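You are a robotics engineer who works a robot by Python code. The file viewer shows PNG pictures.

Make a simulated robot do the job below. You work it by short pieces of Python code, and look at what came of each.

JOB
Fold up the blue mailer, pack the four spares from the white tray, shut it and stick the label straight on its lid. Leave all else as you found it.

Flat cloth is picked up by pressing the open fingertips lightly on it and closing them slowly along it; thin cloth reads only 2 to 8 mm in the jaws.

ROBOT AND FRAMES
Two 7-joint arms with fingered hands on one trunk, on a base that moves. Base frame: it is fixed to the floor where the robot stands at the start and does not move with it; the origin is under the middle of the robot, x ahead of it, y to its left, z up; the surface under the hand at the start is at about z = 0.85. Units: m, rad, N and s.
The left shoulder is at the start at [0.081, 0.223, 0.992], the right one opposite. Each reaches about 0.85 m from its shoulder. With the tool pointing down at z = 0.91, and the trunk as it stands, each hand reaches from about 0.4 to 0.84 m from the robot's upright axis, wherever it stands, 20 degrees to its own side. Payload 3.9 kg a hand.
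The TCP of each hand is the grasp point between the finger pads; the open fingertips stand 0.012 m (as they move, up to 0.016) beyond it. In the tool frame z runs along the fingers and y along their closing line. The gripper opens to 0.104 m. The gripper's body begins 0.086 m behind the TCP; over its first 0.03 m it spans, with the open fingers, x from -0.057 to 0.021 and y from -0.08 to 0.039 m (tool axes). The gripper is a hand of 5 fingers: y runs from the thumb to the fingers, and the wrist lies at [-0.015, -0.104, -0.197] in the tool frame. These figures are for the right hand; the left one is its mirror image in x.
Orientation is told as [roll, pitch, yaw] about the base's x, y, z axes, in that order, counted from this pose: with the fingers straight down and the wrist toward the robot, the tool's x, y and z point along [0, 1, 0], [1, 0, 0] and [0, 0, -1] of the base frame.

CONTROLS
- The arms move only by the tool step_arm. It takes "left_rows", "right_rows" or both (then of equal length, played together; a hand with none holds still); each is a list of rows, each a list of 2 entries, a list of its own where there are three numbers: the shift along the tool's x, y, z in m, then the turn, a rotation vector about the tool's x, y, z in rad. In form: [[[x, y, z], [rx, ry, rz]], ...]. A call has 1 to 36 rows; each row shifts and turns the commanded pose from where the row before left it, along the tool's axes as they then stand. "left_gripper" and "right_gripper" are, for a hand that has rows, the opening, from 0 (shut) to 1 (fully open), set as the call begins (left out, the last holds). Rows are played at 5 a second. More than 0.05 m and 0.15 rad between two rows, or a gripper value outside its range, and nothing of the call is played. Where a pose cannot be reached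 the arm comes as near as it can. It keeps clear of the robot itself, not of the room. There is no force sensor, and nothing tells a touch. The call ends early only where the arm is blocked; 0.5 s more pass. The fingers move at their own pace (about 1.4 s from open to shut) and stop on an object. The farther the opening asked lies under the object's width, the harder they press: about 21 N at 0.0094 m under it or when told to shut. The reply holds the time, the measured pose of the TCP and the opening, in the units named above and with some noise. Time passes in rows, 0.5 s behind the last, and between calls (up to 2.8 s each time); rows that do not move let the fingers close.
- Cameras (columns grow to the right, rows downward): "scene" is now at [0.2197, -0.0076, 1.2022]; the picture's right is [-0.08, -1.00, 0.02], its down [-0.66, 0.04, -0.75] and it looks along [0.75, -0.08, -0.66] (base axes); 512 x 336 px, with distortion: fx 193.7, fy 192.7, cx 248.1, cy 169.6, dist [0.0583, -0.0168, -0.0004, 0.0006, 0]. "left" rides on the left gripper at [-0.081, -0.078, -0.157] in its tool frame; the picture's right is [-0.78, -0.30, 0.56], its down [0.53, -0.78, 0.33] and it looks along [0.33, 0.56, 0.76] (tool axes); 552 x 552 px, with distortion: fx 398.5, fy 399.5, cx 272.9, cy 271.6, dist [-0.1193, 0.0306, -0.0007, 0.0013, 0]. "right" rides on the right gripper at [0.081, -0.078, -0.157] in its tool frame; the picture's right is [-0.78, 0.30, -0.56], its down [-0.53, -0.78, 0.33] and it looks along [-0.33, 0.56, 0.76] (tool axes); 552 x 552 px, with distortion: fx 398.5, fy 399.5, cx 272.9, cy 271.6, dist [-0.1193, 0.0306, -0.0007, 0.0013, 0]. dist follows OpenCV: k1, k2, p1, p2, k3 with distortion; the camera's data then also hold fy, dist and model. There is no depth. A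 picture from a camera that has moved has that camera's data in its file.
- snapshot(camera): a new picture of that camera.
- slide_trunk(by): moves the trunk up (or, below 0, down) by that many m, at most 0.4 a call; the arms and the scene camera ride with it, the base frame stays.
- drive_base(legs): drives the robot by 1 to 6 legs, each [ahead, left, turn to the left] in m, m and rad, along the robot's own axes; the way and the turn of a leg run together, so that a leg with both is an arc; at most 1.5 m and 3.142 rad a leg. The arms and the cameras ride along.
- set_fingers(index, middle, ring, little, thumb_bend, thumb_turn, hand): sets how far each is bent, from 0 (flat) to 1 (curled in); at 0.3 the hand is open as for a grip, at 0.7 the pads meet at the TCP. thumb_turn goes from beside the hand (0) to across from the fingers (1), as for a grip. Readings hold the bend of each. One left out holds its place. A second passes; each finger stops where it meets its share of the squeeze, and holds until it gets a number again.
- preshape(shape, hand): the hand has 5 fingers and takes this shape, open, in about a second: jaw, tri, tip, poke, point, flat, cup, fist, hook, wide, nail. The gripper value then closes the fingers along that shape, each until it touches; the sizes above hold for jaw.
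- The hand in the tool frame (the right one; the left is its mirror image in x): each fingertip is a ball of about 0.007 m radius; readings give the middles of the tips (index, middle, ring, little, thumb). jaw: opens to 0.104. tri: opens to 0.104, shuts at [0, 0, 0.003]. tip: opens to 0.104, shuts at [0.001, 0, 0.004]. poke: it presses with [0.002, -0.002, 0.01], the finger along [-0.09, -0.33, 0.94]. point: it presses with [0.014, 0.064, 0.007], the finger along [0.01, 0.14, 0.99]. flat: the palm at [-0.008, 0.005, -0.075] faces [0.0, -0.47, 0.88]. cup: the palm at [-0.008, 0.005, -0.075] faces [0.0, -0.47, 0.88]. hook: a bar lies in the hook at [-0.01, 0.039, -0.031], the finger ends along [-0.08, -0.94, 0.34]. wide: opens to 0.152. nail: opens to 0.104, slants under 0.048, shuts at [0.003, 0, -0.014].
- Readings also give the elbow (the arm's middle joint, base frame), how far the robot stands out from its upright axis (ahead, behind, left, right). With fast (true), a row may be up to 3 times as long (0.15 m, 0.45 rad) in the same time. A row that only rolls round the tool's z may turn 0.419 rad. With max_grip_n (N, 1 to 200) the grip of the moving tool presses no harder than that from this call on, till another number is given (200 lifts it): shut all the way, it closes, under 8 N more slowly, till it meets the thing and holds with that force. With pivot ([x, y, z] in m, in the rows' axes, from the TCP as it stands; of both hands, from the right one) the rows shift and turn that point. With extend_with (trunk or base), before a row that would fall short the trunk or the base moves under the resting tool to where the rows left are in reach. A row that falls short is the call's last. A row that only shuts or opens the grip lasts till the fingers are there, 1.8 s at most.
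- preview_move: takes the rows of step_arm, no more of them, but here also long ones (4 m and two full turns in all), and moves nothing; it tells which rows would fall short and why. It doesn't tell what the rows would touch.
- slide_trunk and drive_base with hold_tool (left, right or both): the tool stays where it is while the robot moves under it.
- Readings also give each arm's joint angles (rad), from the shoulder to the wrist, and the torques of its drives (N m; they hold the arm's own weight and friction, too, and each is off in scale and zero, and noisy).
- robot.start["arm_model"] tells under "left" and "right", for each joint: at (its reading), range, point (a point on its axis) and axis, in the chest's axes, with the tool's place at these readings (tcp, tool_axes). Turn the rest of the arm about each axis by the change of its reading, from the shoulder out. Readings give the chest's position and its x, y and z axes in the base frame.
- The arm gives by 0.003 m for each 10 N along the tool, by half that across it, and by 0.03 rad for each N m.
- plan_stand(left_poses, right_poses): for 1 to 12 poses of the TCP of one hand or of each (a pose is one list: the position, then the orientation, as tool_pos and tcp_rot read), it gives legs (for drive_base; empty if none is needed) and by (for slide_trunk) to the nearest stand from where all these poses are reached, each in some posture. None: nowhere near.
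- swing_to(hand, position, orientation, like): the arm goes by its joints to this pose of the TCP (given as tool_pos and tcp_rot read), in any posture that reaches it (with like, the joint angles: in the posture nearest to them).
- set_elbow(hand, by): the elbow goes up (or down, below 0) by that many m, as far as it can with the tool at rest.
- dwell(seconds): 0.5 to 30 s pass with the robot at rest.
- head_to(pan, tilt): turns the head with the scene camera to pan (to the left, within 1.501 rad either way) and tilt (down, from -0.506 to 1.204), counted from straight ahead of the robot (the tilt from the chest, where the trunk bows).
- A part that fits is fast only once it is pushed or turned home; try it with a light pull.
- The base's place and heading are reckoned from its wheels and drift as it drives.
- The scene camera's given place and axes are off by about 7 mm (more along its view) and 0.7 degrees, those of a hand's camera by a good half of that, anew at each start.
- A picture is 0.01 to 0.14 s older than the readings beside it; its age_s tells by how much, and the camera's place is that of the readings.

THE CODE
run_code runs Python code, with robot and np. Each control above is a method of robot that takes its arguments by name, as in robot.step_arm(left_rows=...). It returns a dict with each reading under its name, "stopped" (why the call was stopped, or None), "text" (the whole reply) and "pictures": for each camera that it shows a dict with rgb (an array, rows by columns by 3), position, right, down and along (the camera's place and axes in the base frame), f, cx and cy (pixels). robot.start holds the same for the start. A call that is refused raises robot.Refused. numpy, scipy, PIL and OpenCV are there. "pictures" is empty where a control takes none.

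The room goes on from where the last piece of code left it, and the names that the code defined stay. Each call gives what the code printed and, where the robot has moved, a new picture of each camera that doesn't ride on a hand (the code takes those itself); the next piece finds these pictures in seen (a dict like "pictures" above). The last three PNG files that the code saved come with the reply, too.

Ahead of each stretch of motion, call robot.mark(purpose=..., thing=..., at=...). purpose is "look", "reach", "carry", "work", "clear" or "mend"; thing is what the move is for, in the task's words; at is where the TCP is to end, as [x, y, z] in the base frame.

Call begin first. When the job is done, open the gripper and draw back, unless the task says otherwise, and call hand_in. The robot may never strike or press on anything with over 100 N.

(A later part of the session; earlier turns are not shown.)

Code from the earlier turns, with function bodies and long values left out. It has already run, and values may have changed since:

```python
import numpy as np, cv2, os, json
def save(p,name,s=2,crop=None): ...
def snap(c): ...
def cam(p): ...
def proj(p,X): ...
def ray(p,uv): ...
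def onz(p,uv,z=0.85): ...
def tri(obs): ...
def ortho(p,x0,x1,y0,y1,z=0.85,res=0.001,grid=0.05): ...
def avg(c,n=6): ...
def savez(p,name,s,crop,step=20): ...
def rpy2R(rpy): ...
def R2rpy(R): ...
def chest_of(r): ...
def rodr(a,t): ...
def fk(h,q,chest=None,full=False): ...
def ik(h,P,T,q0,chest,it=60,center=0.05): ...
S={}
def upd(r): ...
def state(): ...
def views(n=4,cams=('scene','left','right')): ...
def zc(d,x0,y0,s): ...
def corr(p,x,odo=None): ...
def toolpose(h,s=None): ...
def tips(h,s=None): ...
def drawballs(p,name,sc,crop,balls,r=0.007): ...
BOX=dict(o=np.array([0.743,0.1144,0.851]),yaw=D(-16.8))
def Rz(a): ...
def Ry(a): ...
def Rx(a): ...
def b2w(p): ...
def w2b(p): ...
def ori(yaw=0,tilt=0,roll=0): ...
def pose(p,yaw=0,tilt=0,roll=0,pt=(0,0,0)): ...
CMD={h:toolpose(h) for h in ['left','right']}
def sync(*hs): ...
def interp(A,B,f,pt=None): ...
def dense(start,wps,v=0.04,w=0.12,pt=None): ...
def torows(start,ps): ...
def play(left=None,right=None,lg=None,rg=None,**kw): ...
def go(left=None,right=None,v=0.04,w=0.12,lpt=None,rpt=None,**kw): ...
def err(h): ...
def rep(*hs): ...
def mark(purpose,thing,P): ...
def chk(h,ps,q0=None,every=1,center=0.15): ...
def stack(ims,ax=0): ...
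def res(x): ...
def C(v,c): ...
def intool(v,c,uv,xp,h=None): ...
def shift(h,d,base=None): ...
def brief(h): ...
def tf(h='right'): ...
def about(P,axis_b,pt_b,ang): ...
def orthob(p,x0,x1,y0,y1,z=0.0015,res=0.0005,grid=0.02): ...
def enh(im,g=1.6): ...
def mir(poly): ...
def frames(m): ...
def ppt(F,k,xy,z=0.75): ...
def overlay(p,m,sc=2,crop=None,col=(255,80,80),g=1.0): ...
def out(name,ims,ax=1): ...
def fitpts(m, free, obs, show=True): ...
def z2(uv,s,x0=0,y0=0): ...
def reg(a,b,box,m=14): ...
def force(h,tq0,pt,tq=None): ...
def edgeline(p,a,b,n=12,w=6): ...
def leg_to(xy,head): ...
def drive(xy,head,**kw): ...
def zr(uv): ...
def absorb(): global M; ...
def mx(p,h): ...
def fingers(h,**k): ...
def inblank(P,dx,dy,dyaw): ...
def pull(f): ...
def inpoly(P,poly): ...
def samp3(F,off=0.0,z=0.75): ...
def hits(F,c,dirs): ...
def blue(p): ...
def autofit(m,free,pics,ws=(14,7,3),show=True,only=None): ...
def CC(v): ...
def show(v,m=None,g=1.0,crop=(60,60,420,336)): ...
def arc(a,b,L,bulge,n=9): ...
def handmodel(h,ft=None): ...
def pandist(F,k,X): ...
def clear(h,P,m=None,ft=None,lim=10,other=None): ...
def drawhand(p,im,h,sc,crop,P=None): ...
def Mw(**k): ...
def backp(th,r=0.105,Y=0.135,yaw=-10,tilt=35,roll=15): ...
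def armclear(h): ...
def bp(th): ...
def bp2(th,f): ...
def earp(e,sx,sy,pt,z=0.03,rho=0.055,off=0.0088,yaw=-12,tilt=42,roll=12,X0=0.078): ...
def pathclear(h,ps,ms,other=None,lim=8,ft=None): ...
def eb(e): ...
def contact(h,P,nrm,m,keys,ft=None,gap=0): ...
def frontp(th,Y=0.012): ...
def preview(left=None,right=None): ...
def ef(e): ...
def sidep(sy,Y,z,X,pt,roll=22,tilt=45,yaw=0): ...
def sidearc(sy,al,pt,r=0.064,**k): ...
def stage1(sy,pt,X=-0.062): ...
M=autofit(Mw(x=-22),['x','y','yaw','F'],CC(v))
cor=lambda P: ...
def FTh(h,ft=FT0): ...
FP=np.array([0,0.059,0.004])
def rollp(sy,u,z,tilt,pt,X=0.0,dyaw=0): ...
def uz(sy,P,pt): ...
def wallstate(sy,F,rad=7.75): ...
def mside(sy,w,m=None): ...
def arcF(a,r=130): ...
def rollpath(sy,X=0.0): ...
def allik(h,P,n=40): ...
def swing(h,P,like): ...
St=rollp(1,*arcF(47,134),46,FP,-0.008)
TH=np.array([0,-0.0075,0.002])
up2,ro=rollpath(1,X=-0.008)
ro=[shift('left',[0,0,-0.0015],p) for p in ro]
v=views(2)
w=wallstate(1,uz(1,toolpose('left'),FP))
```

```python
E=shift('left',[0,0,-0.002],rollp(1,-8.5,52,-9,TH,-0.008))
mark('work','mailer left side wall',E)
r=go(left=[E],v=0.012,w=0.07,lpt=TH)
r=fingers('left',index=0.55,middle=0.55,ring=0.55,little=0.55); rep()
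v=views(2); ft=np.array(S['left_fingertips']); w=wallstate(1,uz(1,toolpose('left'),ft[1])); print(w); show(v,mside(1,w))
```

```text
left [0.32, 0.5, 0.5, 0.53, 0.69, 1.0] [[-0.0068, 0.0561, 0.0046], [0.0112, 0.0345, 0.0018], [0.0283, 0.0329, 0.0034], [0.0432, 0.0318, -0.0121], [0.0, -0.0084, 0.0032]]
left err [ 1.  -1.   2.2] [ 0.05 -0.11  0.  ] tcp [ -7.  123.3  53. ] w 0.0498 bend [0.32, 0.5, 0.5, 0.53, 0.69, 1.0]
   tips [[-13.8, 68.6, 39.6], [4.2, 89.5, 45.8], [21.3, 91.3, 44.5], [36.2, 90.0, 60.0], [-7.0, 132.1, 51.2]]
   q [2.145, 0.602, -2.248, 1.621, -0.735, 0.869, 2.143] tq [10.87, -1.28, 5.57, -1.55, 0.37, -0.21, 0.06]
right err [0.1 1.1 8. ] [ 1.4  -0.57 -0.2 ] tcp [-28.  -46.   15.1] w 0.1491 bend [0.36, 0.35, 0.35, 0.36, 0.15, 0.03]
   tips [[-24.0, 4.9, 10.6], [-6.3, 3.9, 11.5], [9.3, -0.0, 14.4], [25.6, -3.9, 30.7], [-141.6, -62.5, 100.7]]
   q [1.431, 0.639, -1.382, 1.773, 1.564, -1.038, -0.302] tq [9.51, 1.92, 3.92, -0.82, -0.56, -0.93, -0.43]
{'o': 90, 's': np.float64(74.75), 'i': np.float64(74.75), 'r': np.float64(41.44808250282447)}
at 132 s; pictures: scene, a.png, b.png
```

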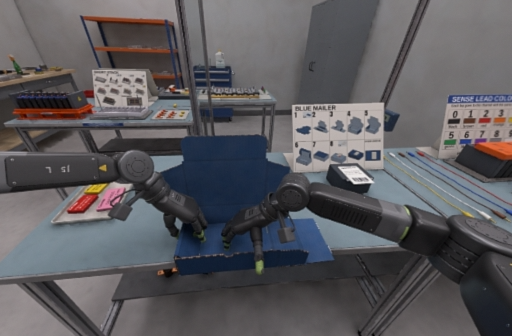

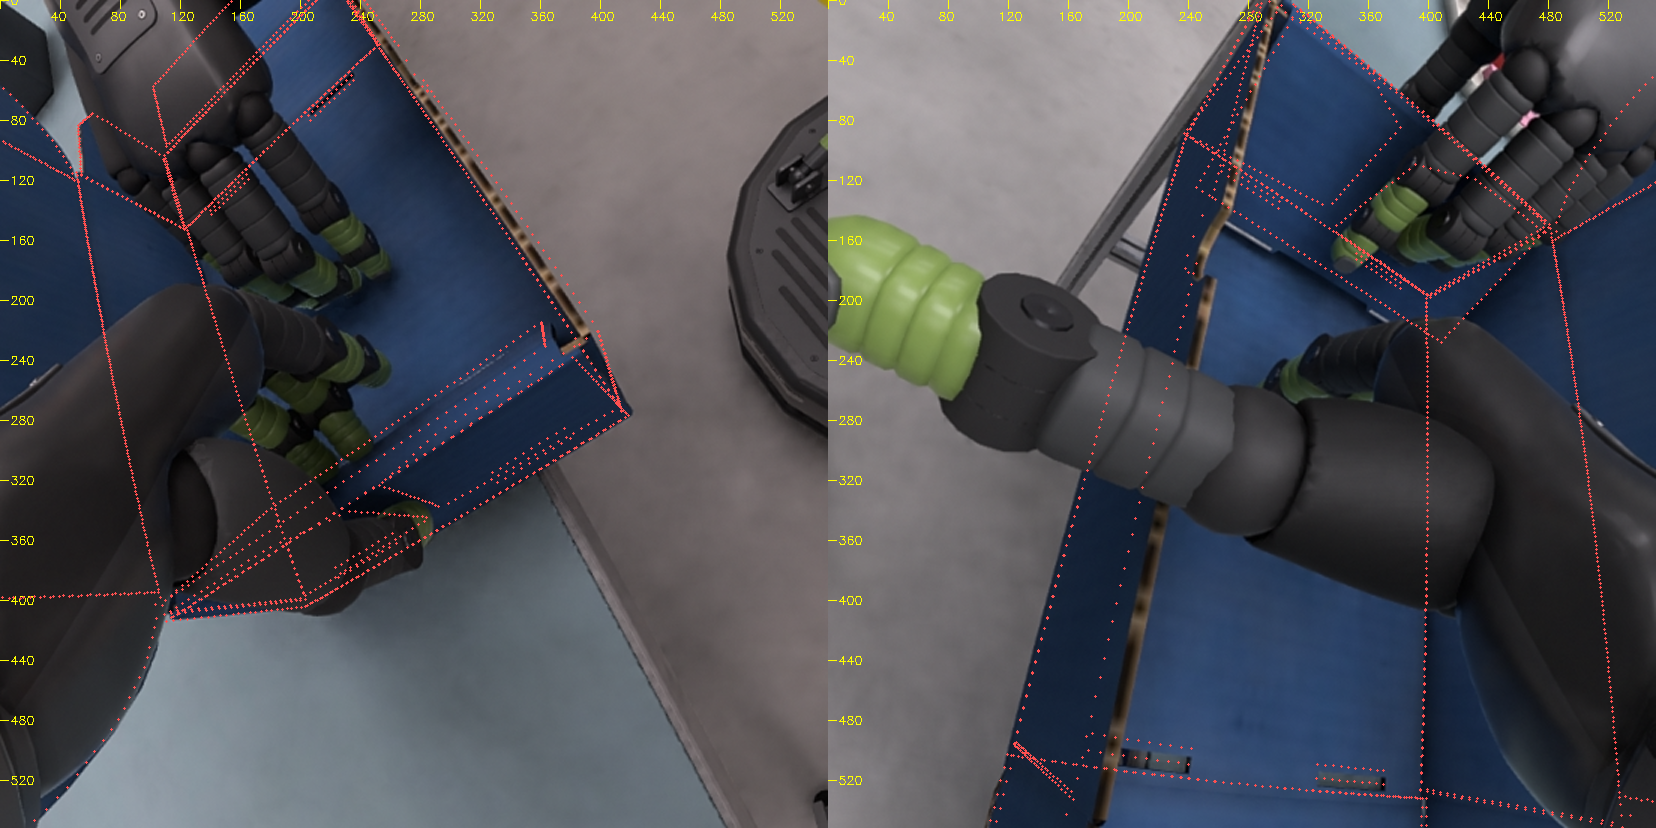

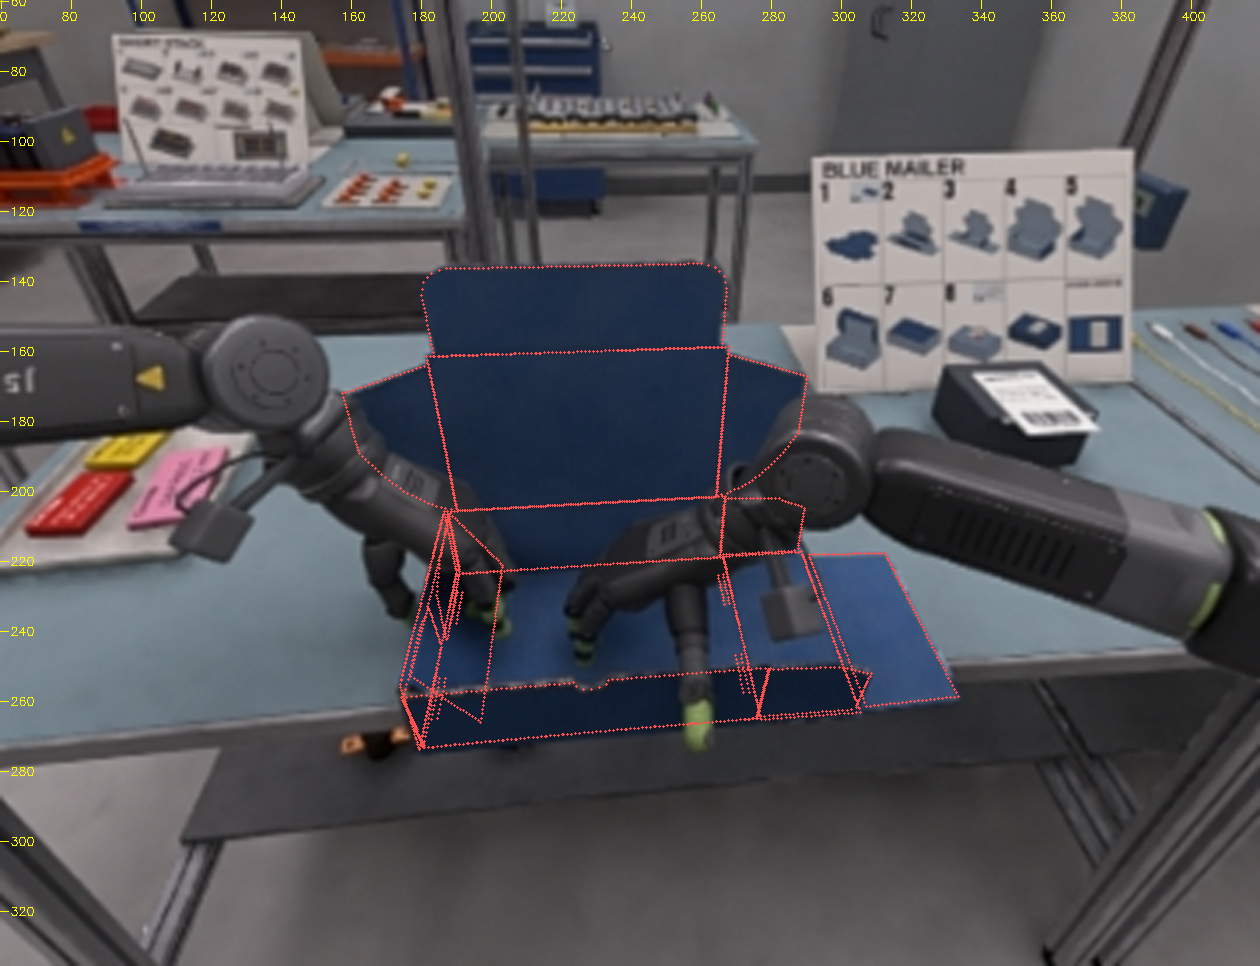

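```python
mark('work','mailer left side wall',CMD['left'])
r=fingers('left',index=0.75,middle=0.75,ring=0.75,little=0.7); rep()
v=views(3); ft=np.array(S['left_fingertips']); w=wallstate(1,uz(1,toolpose('left'),ft[1])); print(w); M['F']=88; show(v,mside(1,w))
out('c.png',savez(C(v,'right'),'tmp.jpg',3.5,(220,0,552,260),20))
```

```text
left [0.55, 0.55, 0.59, 0.66, 0.7, 1.0] [[-0.0072, 0.0243, 0.0064], [0.0125, 0.0255, 0.0065], [0.028, 0.0211, 0.0011], [0.0436, 0.0119, -0.0112], [0.0004, -0.0091, 0.0035]]
left err [ 0.4 -1.6  0.9] [-0.    0.11 -0.48] tcp [ -7.6 122.7  51.7] w 0.0182 bend [0.55, 0.55, 0.59, 0.66, 0.7, 1.0]
   tips [[-15.0, 99.7, 41.6], [4.7, 98.4, 41.3], [20.2, 101.8, 47.3], [35.9, 108.8, 60.8], [-7.1, 132.2, 49.7]]
   q [2.143, 0.599, -2.244, 1.618, -0.733, 0.878, 2.135] tq [11.45, -1.58, 6.47, -2.72, 0.14, -0.18, 0.27]
right err [1.2 1.7 6.8] [ 1.5  -0.65 -0.14] tcp [-26.8 -45.4  13.9] w 0.1494 bend [0.35, 0.35, 0.35, 0.36, 0.15, 0.03]
   tips [[-21.8, 6.4, 9.2], [-5.6, 4.2, 9.5], [10.4, 0.6, 13.3], [26.7, -3.3, 29.6], [-140.5, -62.2, 99.3]]
   q [1.431, 0.639, -1.381, 1.773, 1.564, -1.035, -0.302] tq [8.94, 1.28, 3.24, -1.63, -0.69, -1.0, -0.38]
{'o': 90, 's': np.float64(81.75), 'i': np.float64(81.75), 'r': np.float64(39.30406248647669)}
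at 133 s; pictures: scene, a.png, b.png, c.png
```

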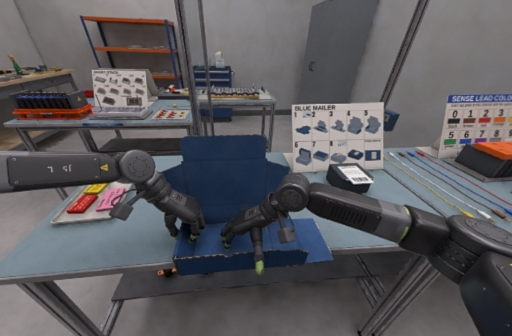

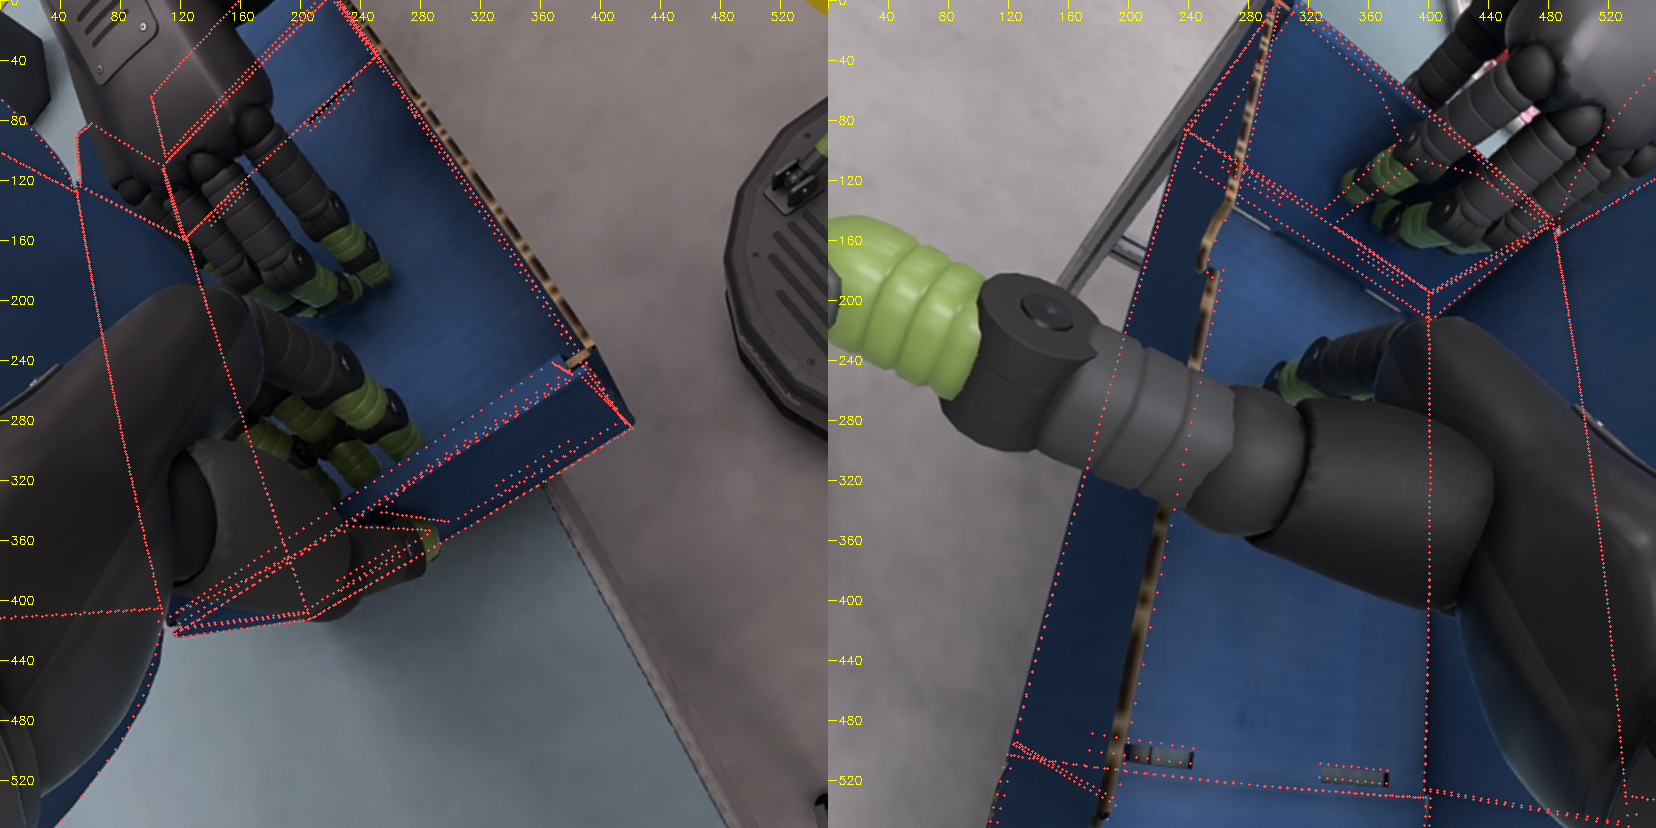

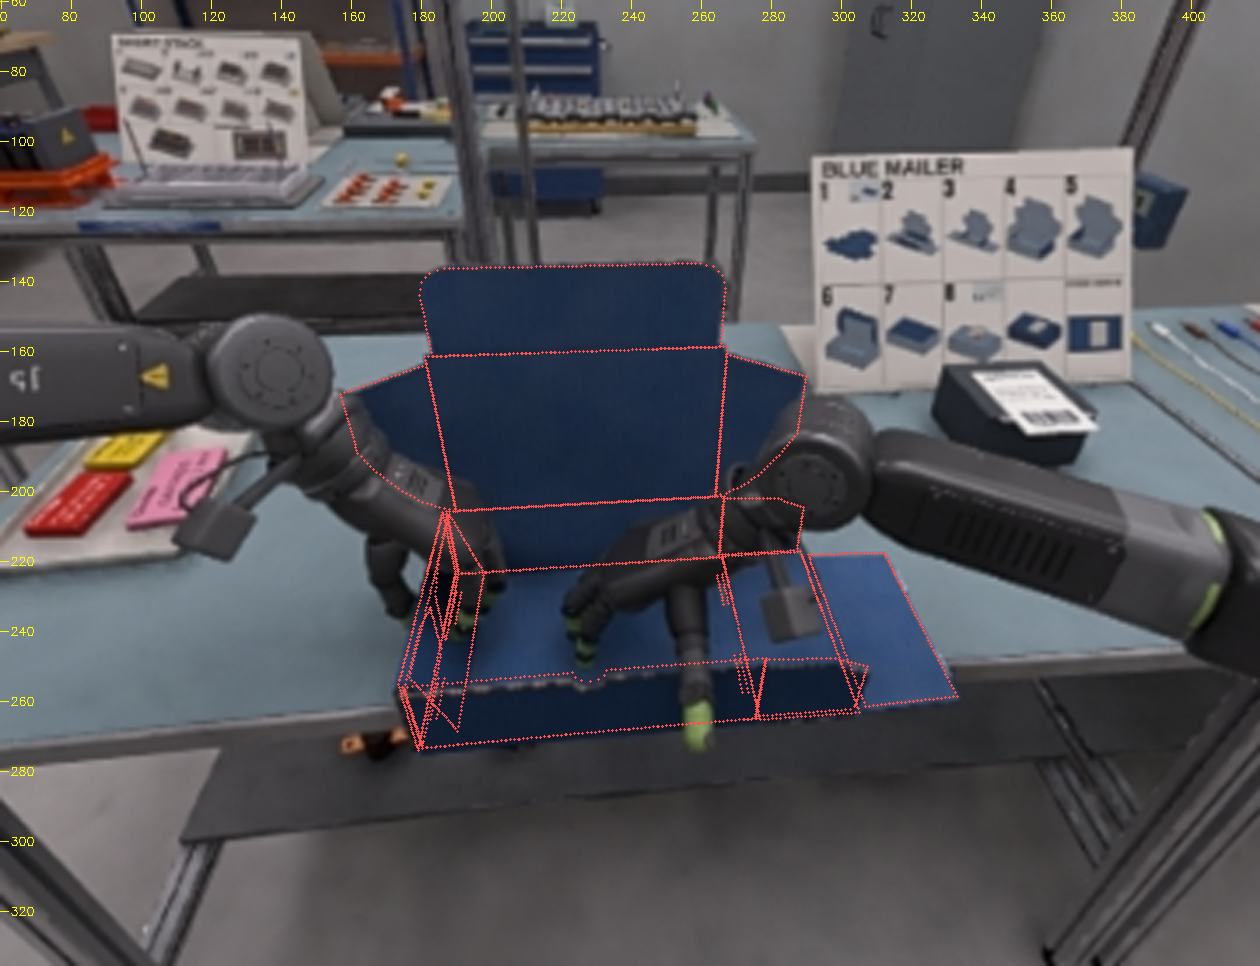

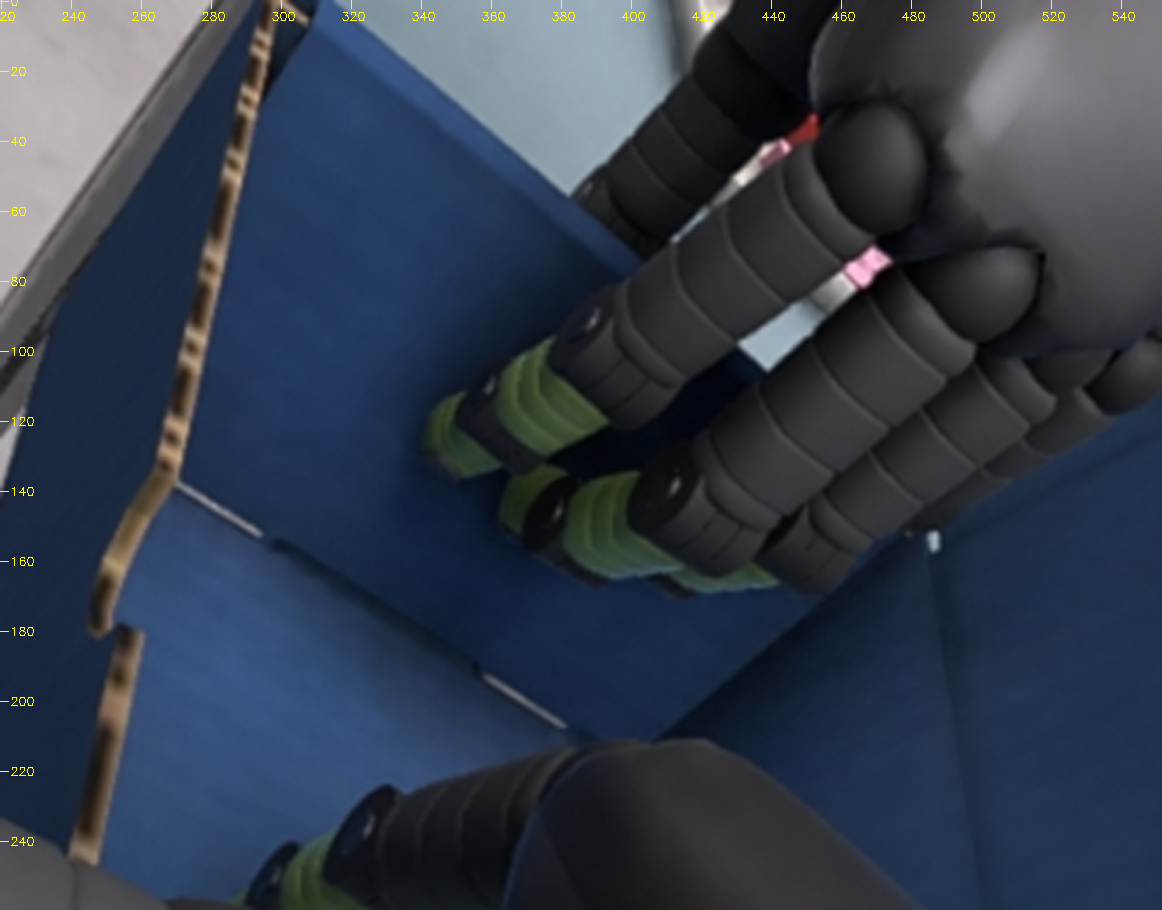

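```python
v=views(3); out('c.png',savez(C(v,'right'),'tmp.jpg',3.5,(220,0,552,260),20)); out('a.png',savez(C(v,'left'),'tmp.jpg',3,(100,150,460,460),20))
print(r['text'])
```

```text
time: 133.3
left_tool_pos: [0.6029, 0.3023, 0.9025]
left_tcp_rot: [-0.002, 0.157, -2.025]
left_width: 0.0182
left_shape: fingers
left_bend: [0.55, 0.55, 0.59, 0.66, 0.7, 1.0]
left_fingertips: [[-0.0072, 0.0243, 0.0064], [0.0125, 0.0255, 0.0065], [0.028, 0.0211, 0.0011], [0.0436, 0.0119, -0.0112], [0.0004, -0.0091, 0.0035]]
left_joint angles: [2.143, 0.599, -2.244, 1.618, -0.733, 0.878, 2.135]
left_joint torques: [11.45, -1.58, 6.47, -2.72, 0.14, -0.18, 0.27]
left_elbow: [0.542, 0.6202, 1.2221]
right_tool_pos: [0.5131, 0.1589, 0.8647]
right_tcp_rot: [-0.006, 0.007, 0.925]
right_width: 0.1494
right_shape: fingers
right_bend: [0.35, 0.35, 0.35, 0.36, 0.15, 0.03]
right_fingertips: [[0.0054, 0.0518, 0.0043], [-0.0109, 0.0529, 0.0041], [-0.0273, 0.0525, 0.0004], [-0.0442, 0.0518, -0.0158], [0.1076, -0.0397, -0.0858]]
right_joint angles: [1.431, 0.639, -1.381, 1.773, 1.564, -1.035, -0.302]
right_joint torques: [8.94, 1.28, 3.24, -1.63, -0.69, -1.0, -0.38]
right_elbow: [0.2115, -0.1016, 1.0397]
trunk travel left (down, up): [-0.223, 0.169]
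robot x, y, heading: [0.1054, 0.3968, -0.445]
stands out: [0.559, 0.405, 0.476, 0.472]
chest position: [0.1062, 0.3932, 1.1085]
chest axes: [[0.8989, -0.4262, -0.1018], [0.4284, 0.9036, -0.0001], [0.0921, -0.0435, 0.9948]]
head pan, tilt: [-0.087, 0.468]
at 133 s; pictures: c.png, a.png
```

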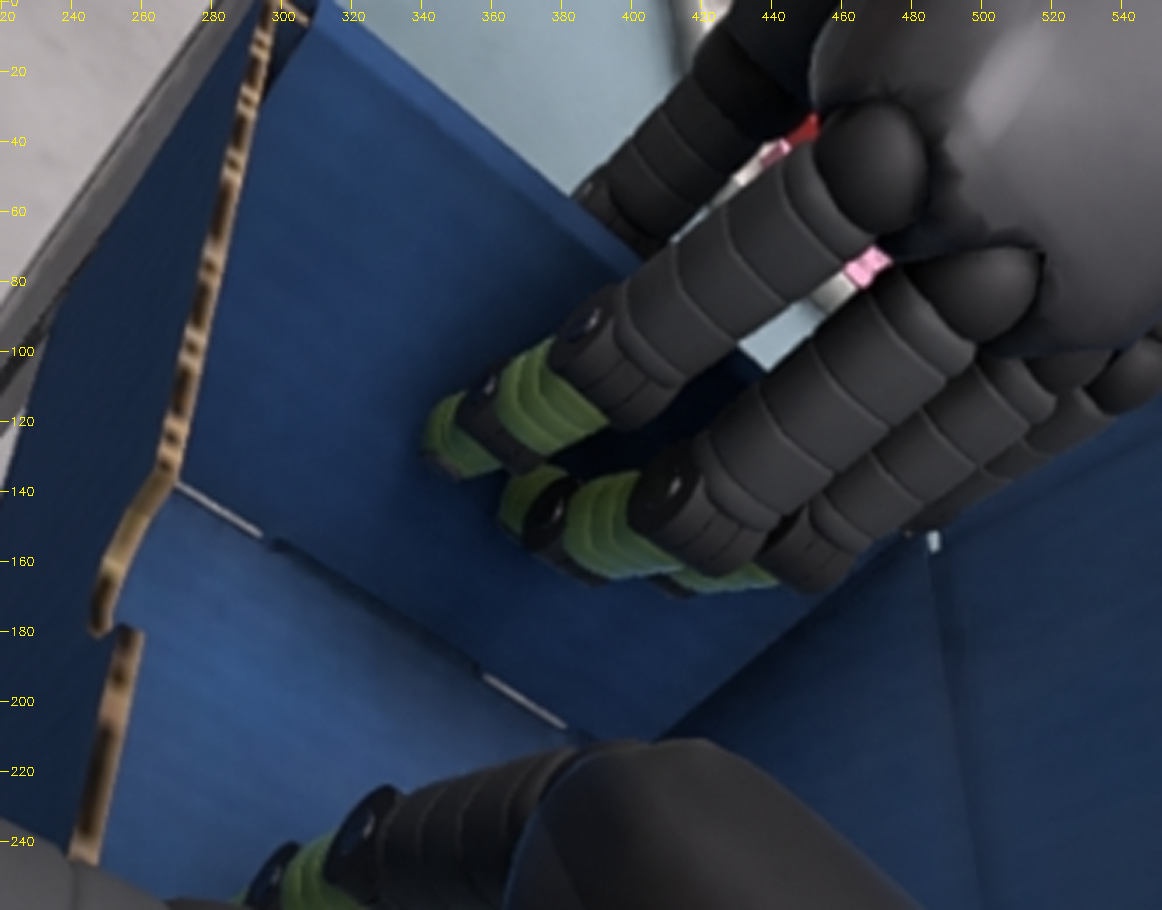

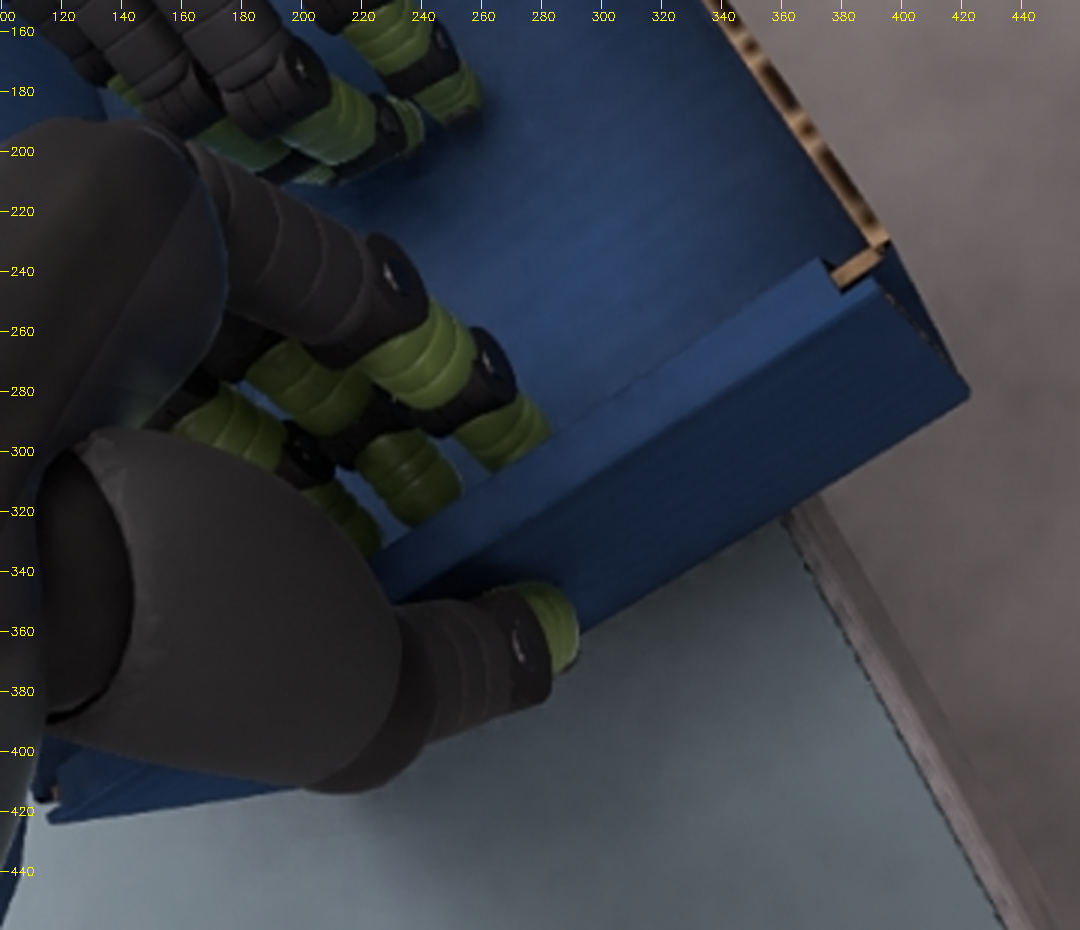

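```python
r=fingers('left',index=0.85,middle=0.85,ring=0.85,little=0.8); rep()
v=views(3); out('c.png',savez(C(v,'right'),'tmp.jpg',3.5,(220,0,552,260),20)); out('a.png',savez(C(v,'left'),'tmp.jpg',3,(100,150,460,460),20))
```

```text
left [0.59, 0.61, 0.65, 0.71, 0.69, 1.0] [[-0.0065, 0.0183, 0.0062], [0.0101, 0.0181, 0.0047], [0.0307, 0.0142, -0.0011], [0.0422, 0.0075, -0.0129], [-0.0006, -0.012, 0.0045]]
left err [-0.3 -4.9  2.3] [-0.18  0.11 -0.71] tcp [ -8.3 119.3  53.1] w 0.0168 bend [0.59, 0.61, 0.65, 0.71, 0.69, 1.0]
   tips [[-15.0, 102.3, 44.2], [1.6, 102.0, 45.7], [22.2, 104.8, 51.9], [33.8, 109.4, 64.6], [-8.8, 131.9, 50.5]]
   q [2.142, 0.597, -2.241, 1.62, -0.73, 0.876, 2.133] tq [12.35, 2.19, 4.18, -3.5, -0.89, 0.19, 0.38]
right err [-0.7  0.8  5.2] [ 1.31 -0.44 -0.09] tcp [-28.7 -46.3  12.3] w 0.15 bend [0.35, 0.35, 0.35, 0.36, 0.15, 0.03]
   tips [[-23.5, 7.0, 7.2], [-7.5, 4.7, 9.4], [8.4, -0.3, 11.4], [24.9, -4.1, 27.7], [-142.1, -63.0, 98.2]]
   q [1.431, 0.637, -1.382, 1.773, 1.564, -1.037, -0.302] tq [10.42, 1.46, 3.86, -1.72, -0.66, -1.02, -0.26]
at 135 s; pictures: scene, c.png, a.png
```

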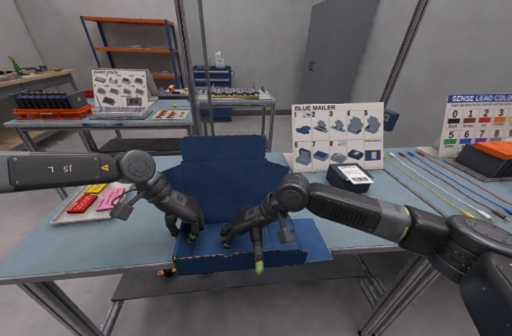

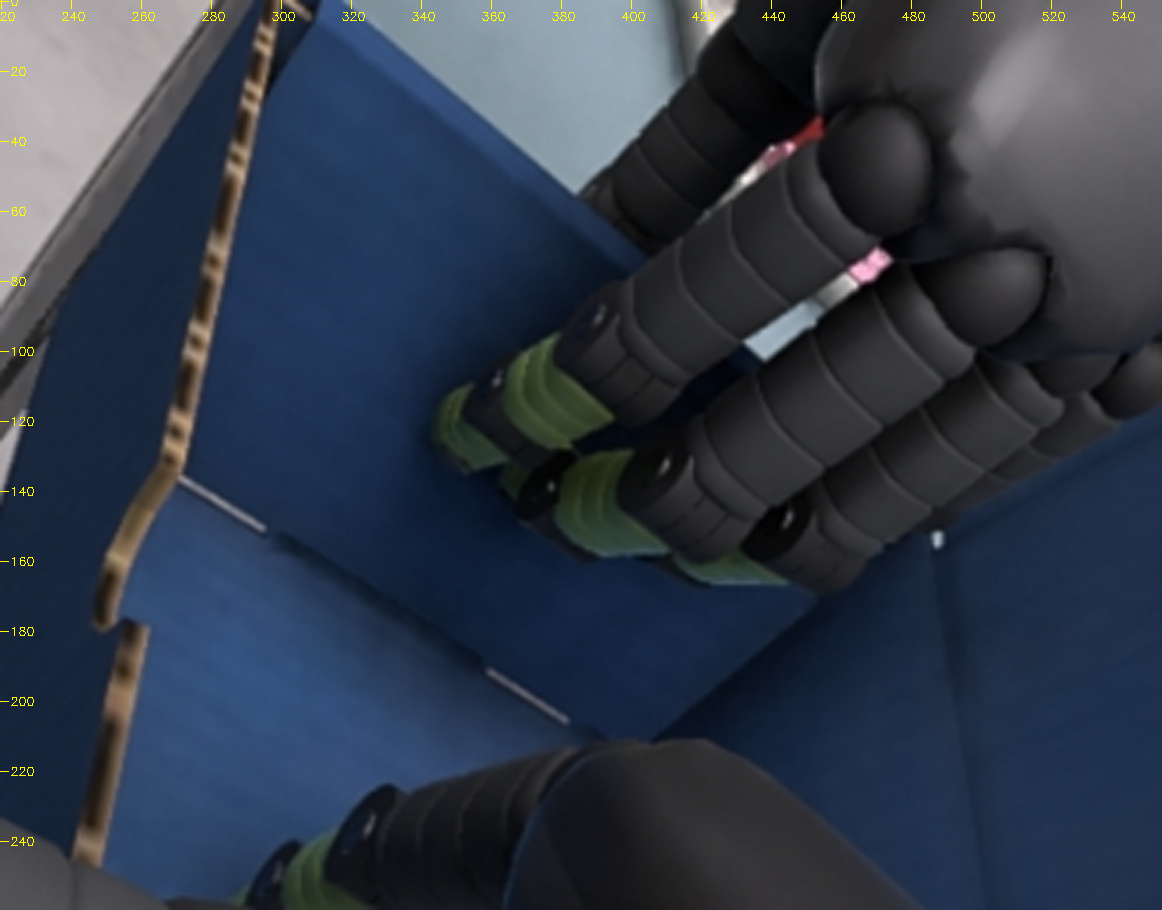

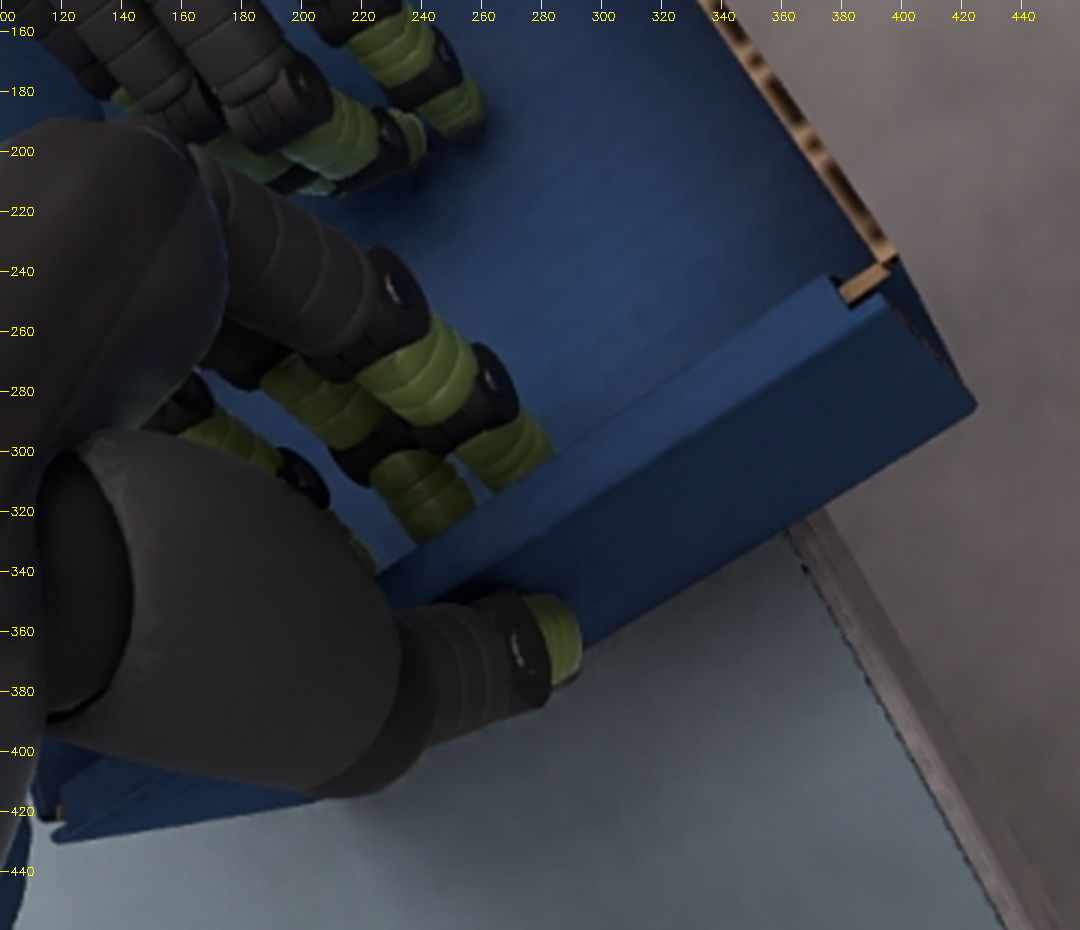

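```python
pR=C(v,'right'); pL=C(v,'left')
for uv in ((271,137),(295,151),(359,191),(382,205)):
    print(uv,np.round(w2b(onz(pR,np.array(uv,float),BOX['o'][2]+0.002))*1000,1))
FT5=np.array([[0.007,0.033,0.006],[-0.011,0.033,0.005],[-0.028,0.032,0.003],[-0.043,0.031,-0.012],[0,-0.008,0.003]])
other=toolpose('right'); TH=np.array([0,-0.008,0.003])
for z,t in ((30,-12),(28,-16),(28,-20),(30,-25)):
    P=rollp(1,-8.5,z,t,TH,-0.008); F=uz(1,P,FT5[1]); w=wallstate(1,F)
    print(z,t,F,uz(1,P,np.array([0,0.014,0.004])),{k:round(float(x)) for k,x in w.items()},clear('left',P,mside(1,w),FTh('left',FT5),lim=8,other=other))
chk('left',[P],center=0.02)
```

```text
(271, 137) [-49.1  95.    2. ]
(295, 151) [-29.2  95.7   2. ]
(359, 191) [31.2 96.2  2. ]
(382, 205) [56.1 97.   2. ]
30 -12 [31.2 19.5] [12.8 24.4] {'o': 90, 's': 82, 'i': 82, 'r': 62} {'thumbtip:oL': 0, 'middletip:iL': 1, 'ringtip:iL': 1, 'indextip:iL': 1, 'thumbtip:eFL': 4, 'thumb:oL': 4, 'thumb:eFL': 7, 'littletip:iL': 7, 'other middle-middle': 50}
28 -16 [30.4 14.8] [12.4 21. ] {'o': 90, 's': 83, 'i': 83, 'r': 66} {'thumbtip:oL': 0, 'indextip:iL': 0, 'middletip:iL': 1, 'ringtip:iL': 1, 'thumb:oL': 3, 'thumbtip:eFL': 4, 'indextip:base': 6, 'thumb:sL': 6, 'middletip:base': 7, 'thumb:eFL': 7, 'littletip:iL': 8, 'indextip:table': 8, 'other middle-middle': 46}
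28 -20 [29.3 12.1] [11.8 19.5] {'o': 90, 's': 84, 'i': 84, 'r': 68} {'thumbtip:oL': 0, 'middletip:iL': 1, 'ringtip:iL': 1, 'indextip:iL': 1, 'thumb:oL': 2, 'thumb:sL': 2, 'indextip:base': 4, 'thumbtip:eFL': 4, 'middletip:base': 5, 'indextip:table': 5, 'thumb:eFL': 6, 'middletip:table': 6, 'ringtip:base': 7, 'thumb:iL': 8, 'other middle-middle': 43}
30 -25 [27.8 10.9] [11.  19.8] {'o': 90, 's': 84, 'i': 84, 'r': 69} {'thumb:oL': -1, 'thumb:sL': -1, 'thumbtip:oL': 0, 'middletip:iL': 1, 'indextip:iL': 1, 'indextip:base': 2, 'ringtip:iL': 2, 'middletip:base': 3, 'thumbtip:eFL': 4, 'thumb:iL': 4, 'indextip:table': 4, 'thumb:eFL': 5, 'middletip:table': 5, 'ringtip:base': 6, 'ringtip:table': 7, 'other middle-middle': 39}
0 [ 2.16  0.41 -2.32  1.58 -0.9   0.93  2.35] e 0.0000 m 0.25 elbow [-0.18  0.33  0.39] wrist [0.01 0.13 0.25]
at 135 s; pictures: none, as the robot has not moved
```

```python
E=shift('left',[0,0.0005,-0.001],rollp(1,-8.5,31,-19,TH,-0.008))
mark('work','mailer left side wall',E)
r=fingers('left',index=0.42,middle=0.5,ring=0.5,little=0.5)
r=go(left=[E],right=[shift('right',[0,0,-0.003])],v=0.008,w=0.06,lpt=TH); rep()
v=views(2); out('c.png',savez(C(v,'right'),'tmp.jpg',3.5,(220,0,552,260),20)); out('a.png',savez(C(v,'left'),'tmp.jpg',3,(100,150,460,460),20))
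```

```text
left [0.42, 0.5, 0.5, 0.52, 0.69, 1.0] [[-0.0073, 0.0411, 0.0072], [0.0093, 0.0321, 0.0062], [0.0308, 0.033, -0.0006], [0.0438, 0.033, -0.012], [-0.0008, -0.0071, 0.0027]]
left err [ 0.3 -3.2  3.3] [-0.55 -0.38 -0.05] tcp [ -7.7 120.8  33.5] w 0.0371 bend [0.42, 0.48, 0.5, 0.52, 0.68, 1.0]
   tips [[-14.3, 85.3, 14.2], [2.9, 90.1, 15.9], [23.2, 89.2, 23.8], [36.1, 85.6, 34.7], [-8.6, 132.5, 34.3]]
   q [2.135, 0.517, -2.236, 1.62, -0.908, 0.916, 2.318] tq [10.7, -0.02, 4.99, -1.64, -0.13, 0.09, 0.18]
right err [0.5 0.3 9.1] [ 1.85 -0.67 -0.31] tcp [-27.5 -46.8  13.2] w 0.1501 bend [0.35, 0.34, 0.35, 0.36, 0.15, 0.03]
   tips [[-22.1, 6.6, 8.6], [-7.0, 4.2, 10.7], [9.8, -0.8, 12.9], [26.2, -4.9, 29.2], [-141.3, -63.8, 98.5]]
   q [1.436, 0.642, -1.375, 1.78, 1.564, -1.037, -0.298] tq [9.09, 0.95, 2.19, -0.45, -0.53, -1.11, -0.31]
at 137 s; pictures: scene, c.png, a.png
```

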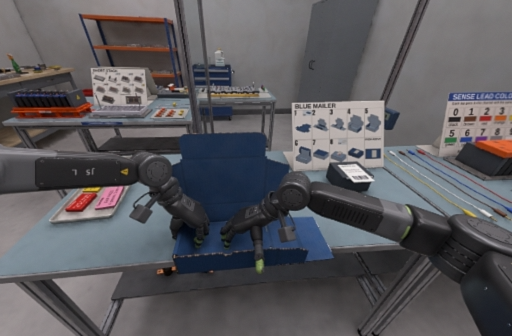

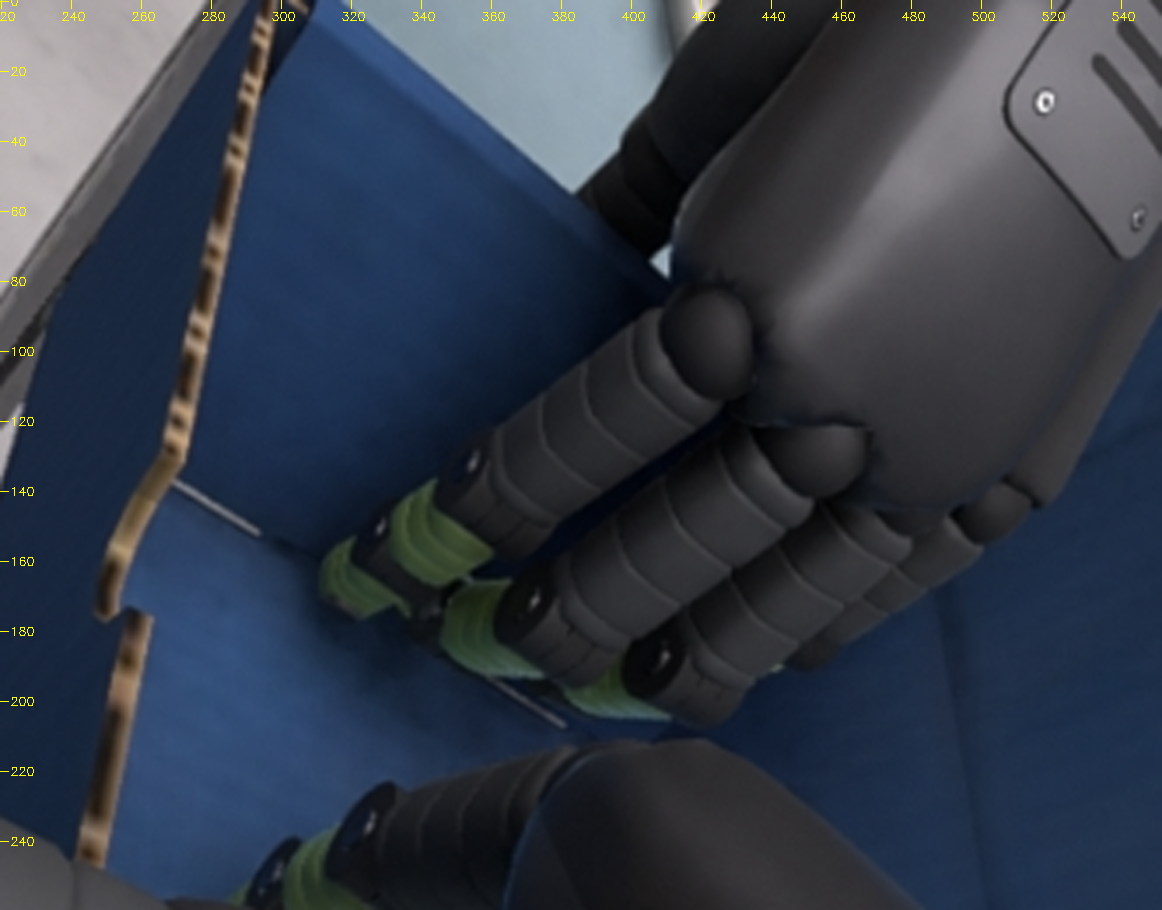

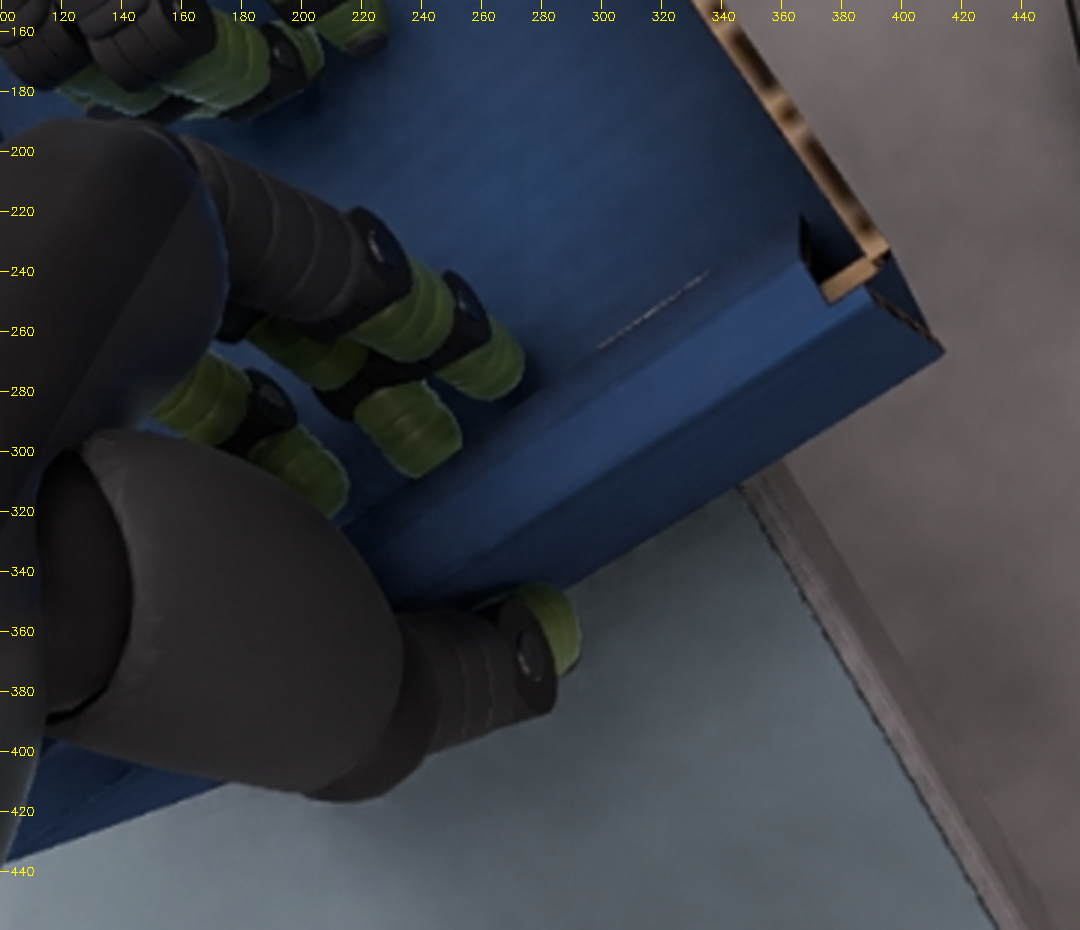

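```python
r=fingers('left',index=0.8,middle=0.8,ring=0.8,little=0.75); rep()
v=views(2); out('c.png',savez(C(v,'right'),'tmp.jpg',3.5,(220,0,552,260),20)); out('a.png',savez(C(v,'left'),'tmp.jpg',3,(100,150,460,460),20))
```

```text
left [0.53, 0.58, 0.64, 0.7, 0.69, 1.0] [[-0.0109, 0.024, 0.008], [0.0117, 0.0224, 0.0056], [0.0308, 0.0186, -0.0028], [0.0448, 0.0099, -0.013], [0.0, -0.0098, 0.0039]]
left err [ 0.  -1.1  3.6] [-0.61  0.   -0.72] tcp [ -8.  122.8  33.8] w 0.0206 bend [0.53, 0.58, 0.64, 0.7, 0.69, 1.0]
   tips [[-19.1, 102.7, 18.6], [3.5, 103.2, 21.4], [22.6, 103.9, 30.6], [36.6, 108.8, 43.0], [-7.9, 133.3, 33.2]]
   q [2.129, 0.518, -2.232, 1.614, -0.904, 0.925, 2.304] tq [11.22, -0.68, 6.08, -2.88, 0.28, -0.09, 0.37]
right err [-0.4  1.   8. ] [ 1.83 -0.78 -0.08] tcp [-28.5 -46.1  12.1] w 0.1493 bend [0.35, 0.35, 0.35, 0.36, 0.15, 0.03]
   tips [[-24.4, 5.9, 8.2], [-8.0, 4.0, 9.1], [8.7, -0.1, 11.8], [25.0, -4.0, 28.2], [-142.4, -63.5, 97.2]]
   q [1.436, 0.644, -1.375, 1.78, 1.564, -1.035, -0.3] tq [8.16, 0.85, 1.6, -0.62, -0.65, -1.15, -0.44]
at 139 s; pictures: scene, c.png, a.png
```

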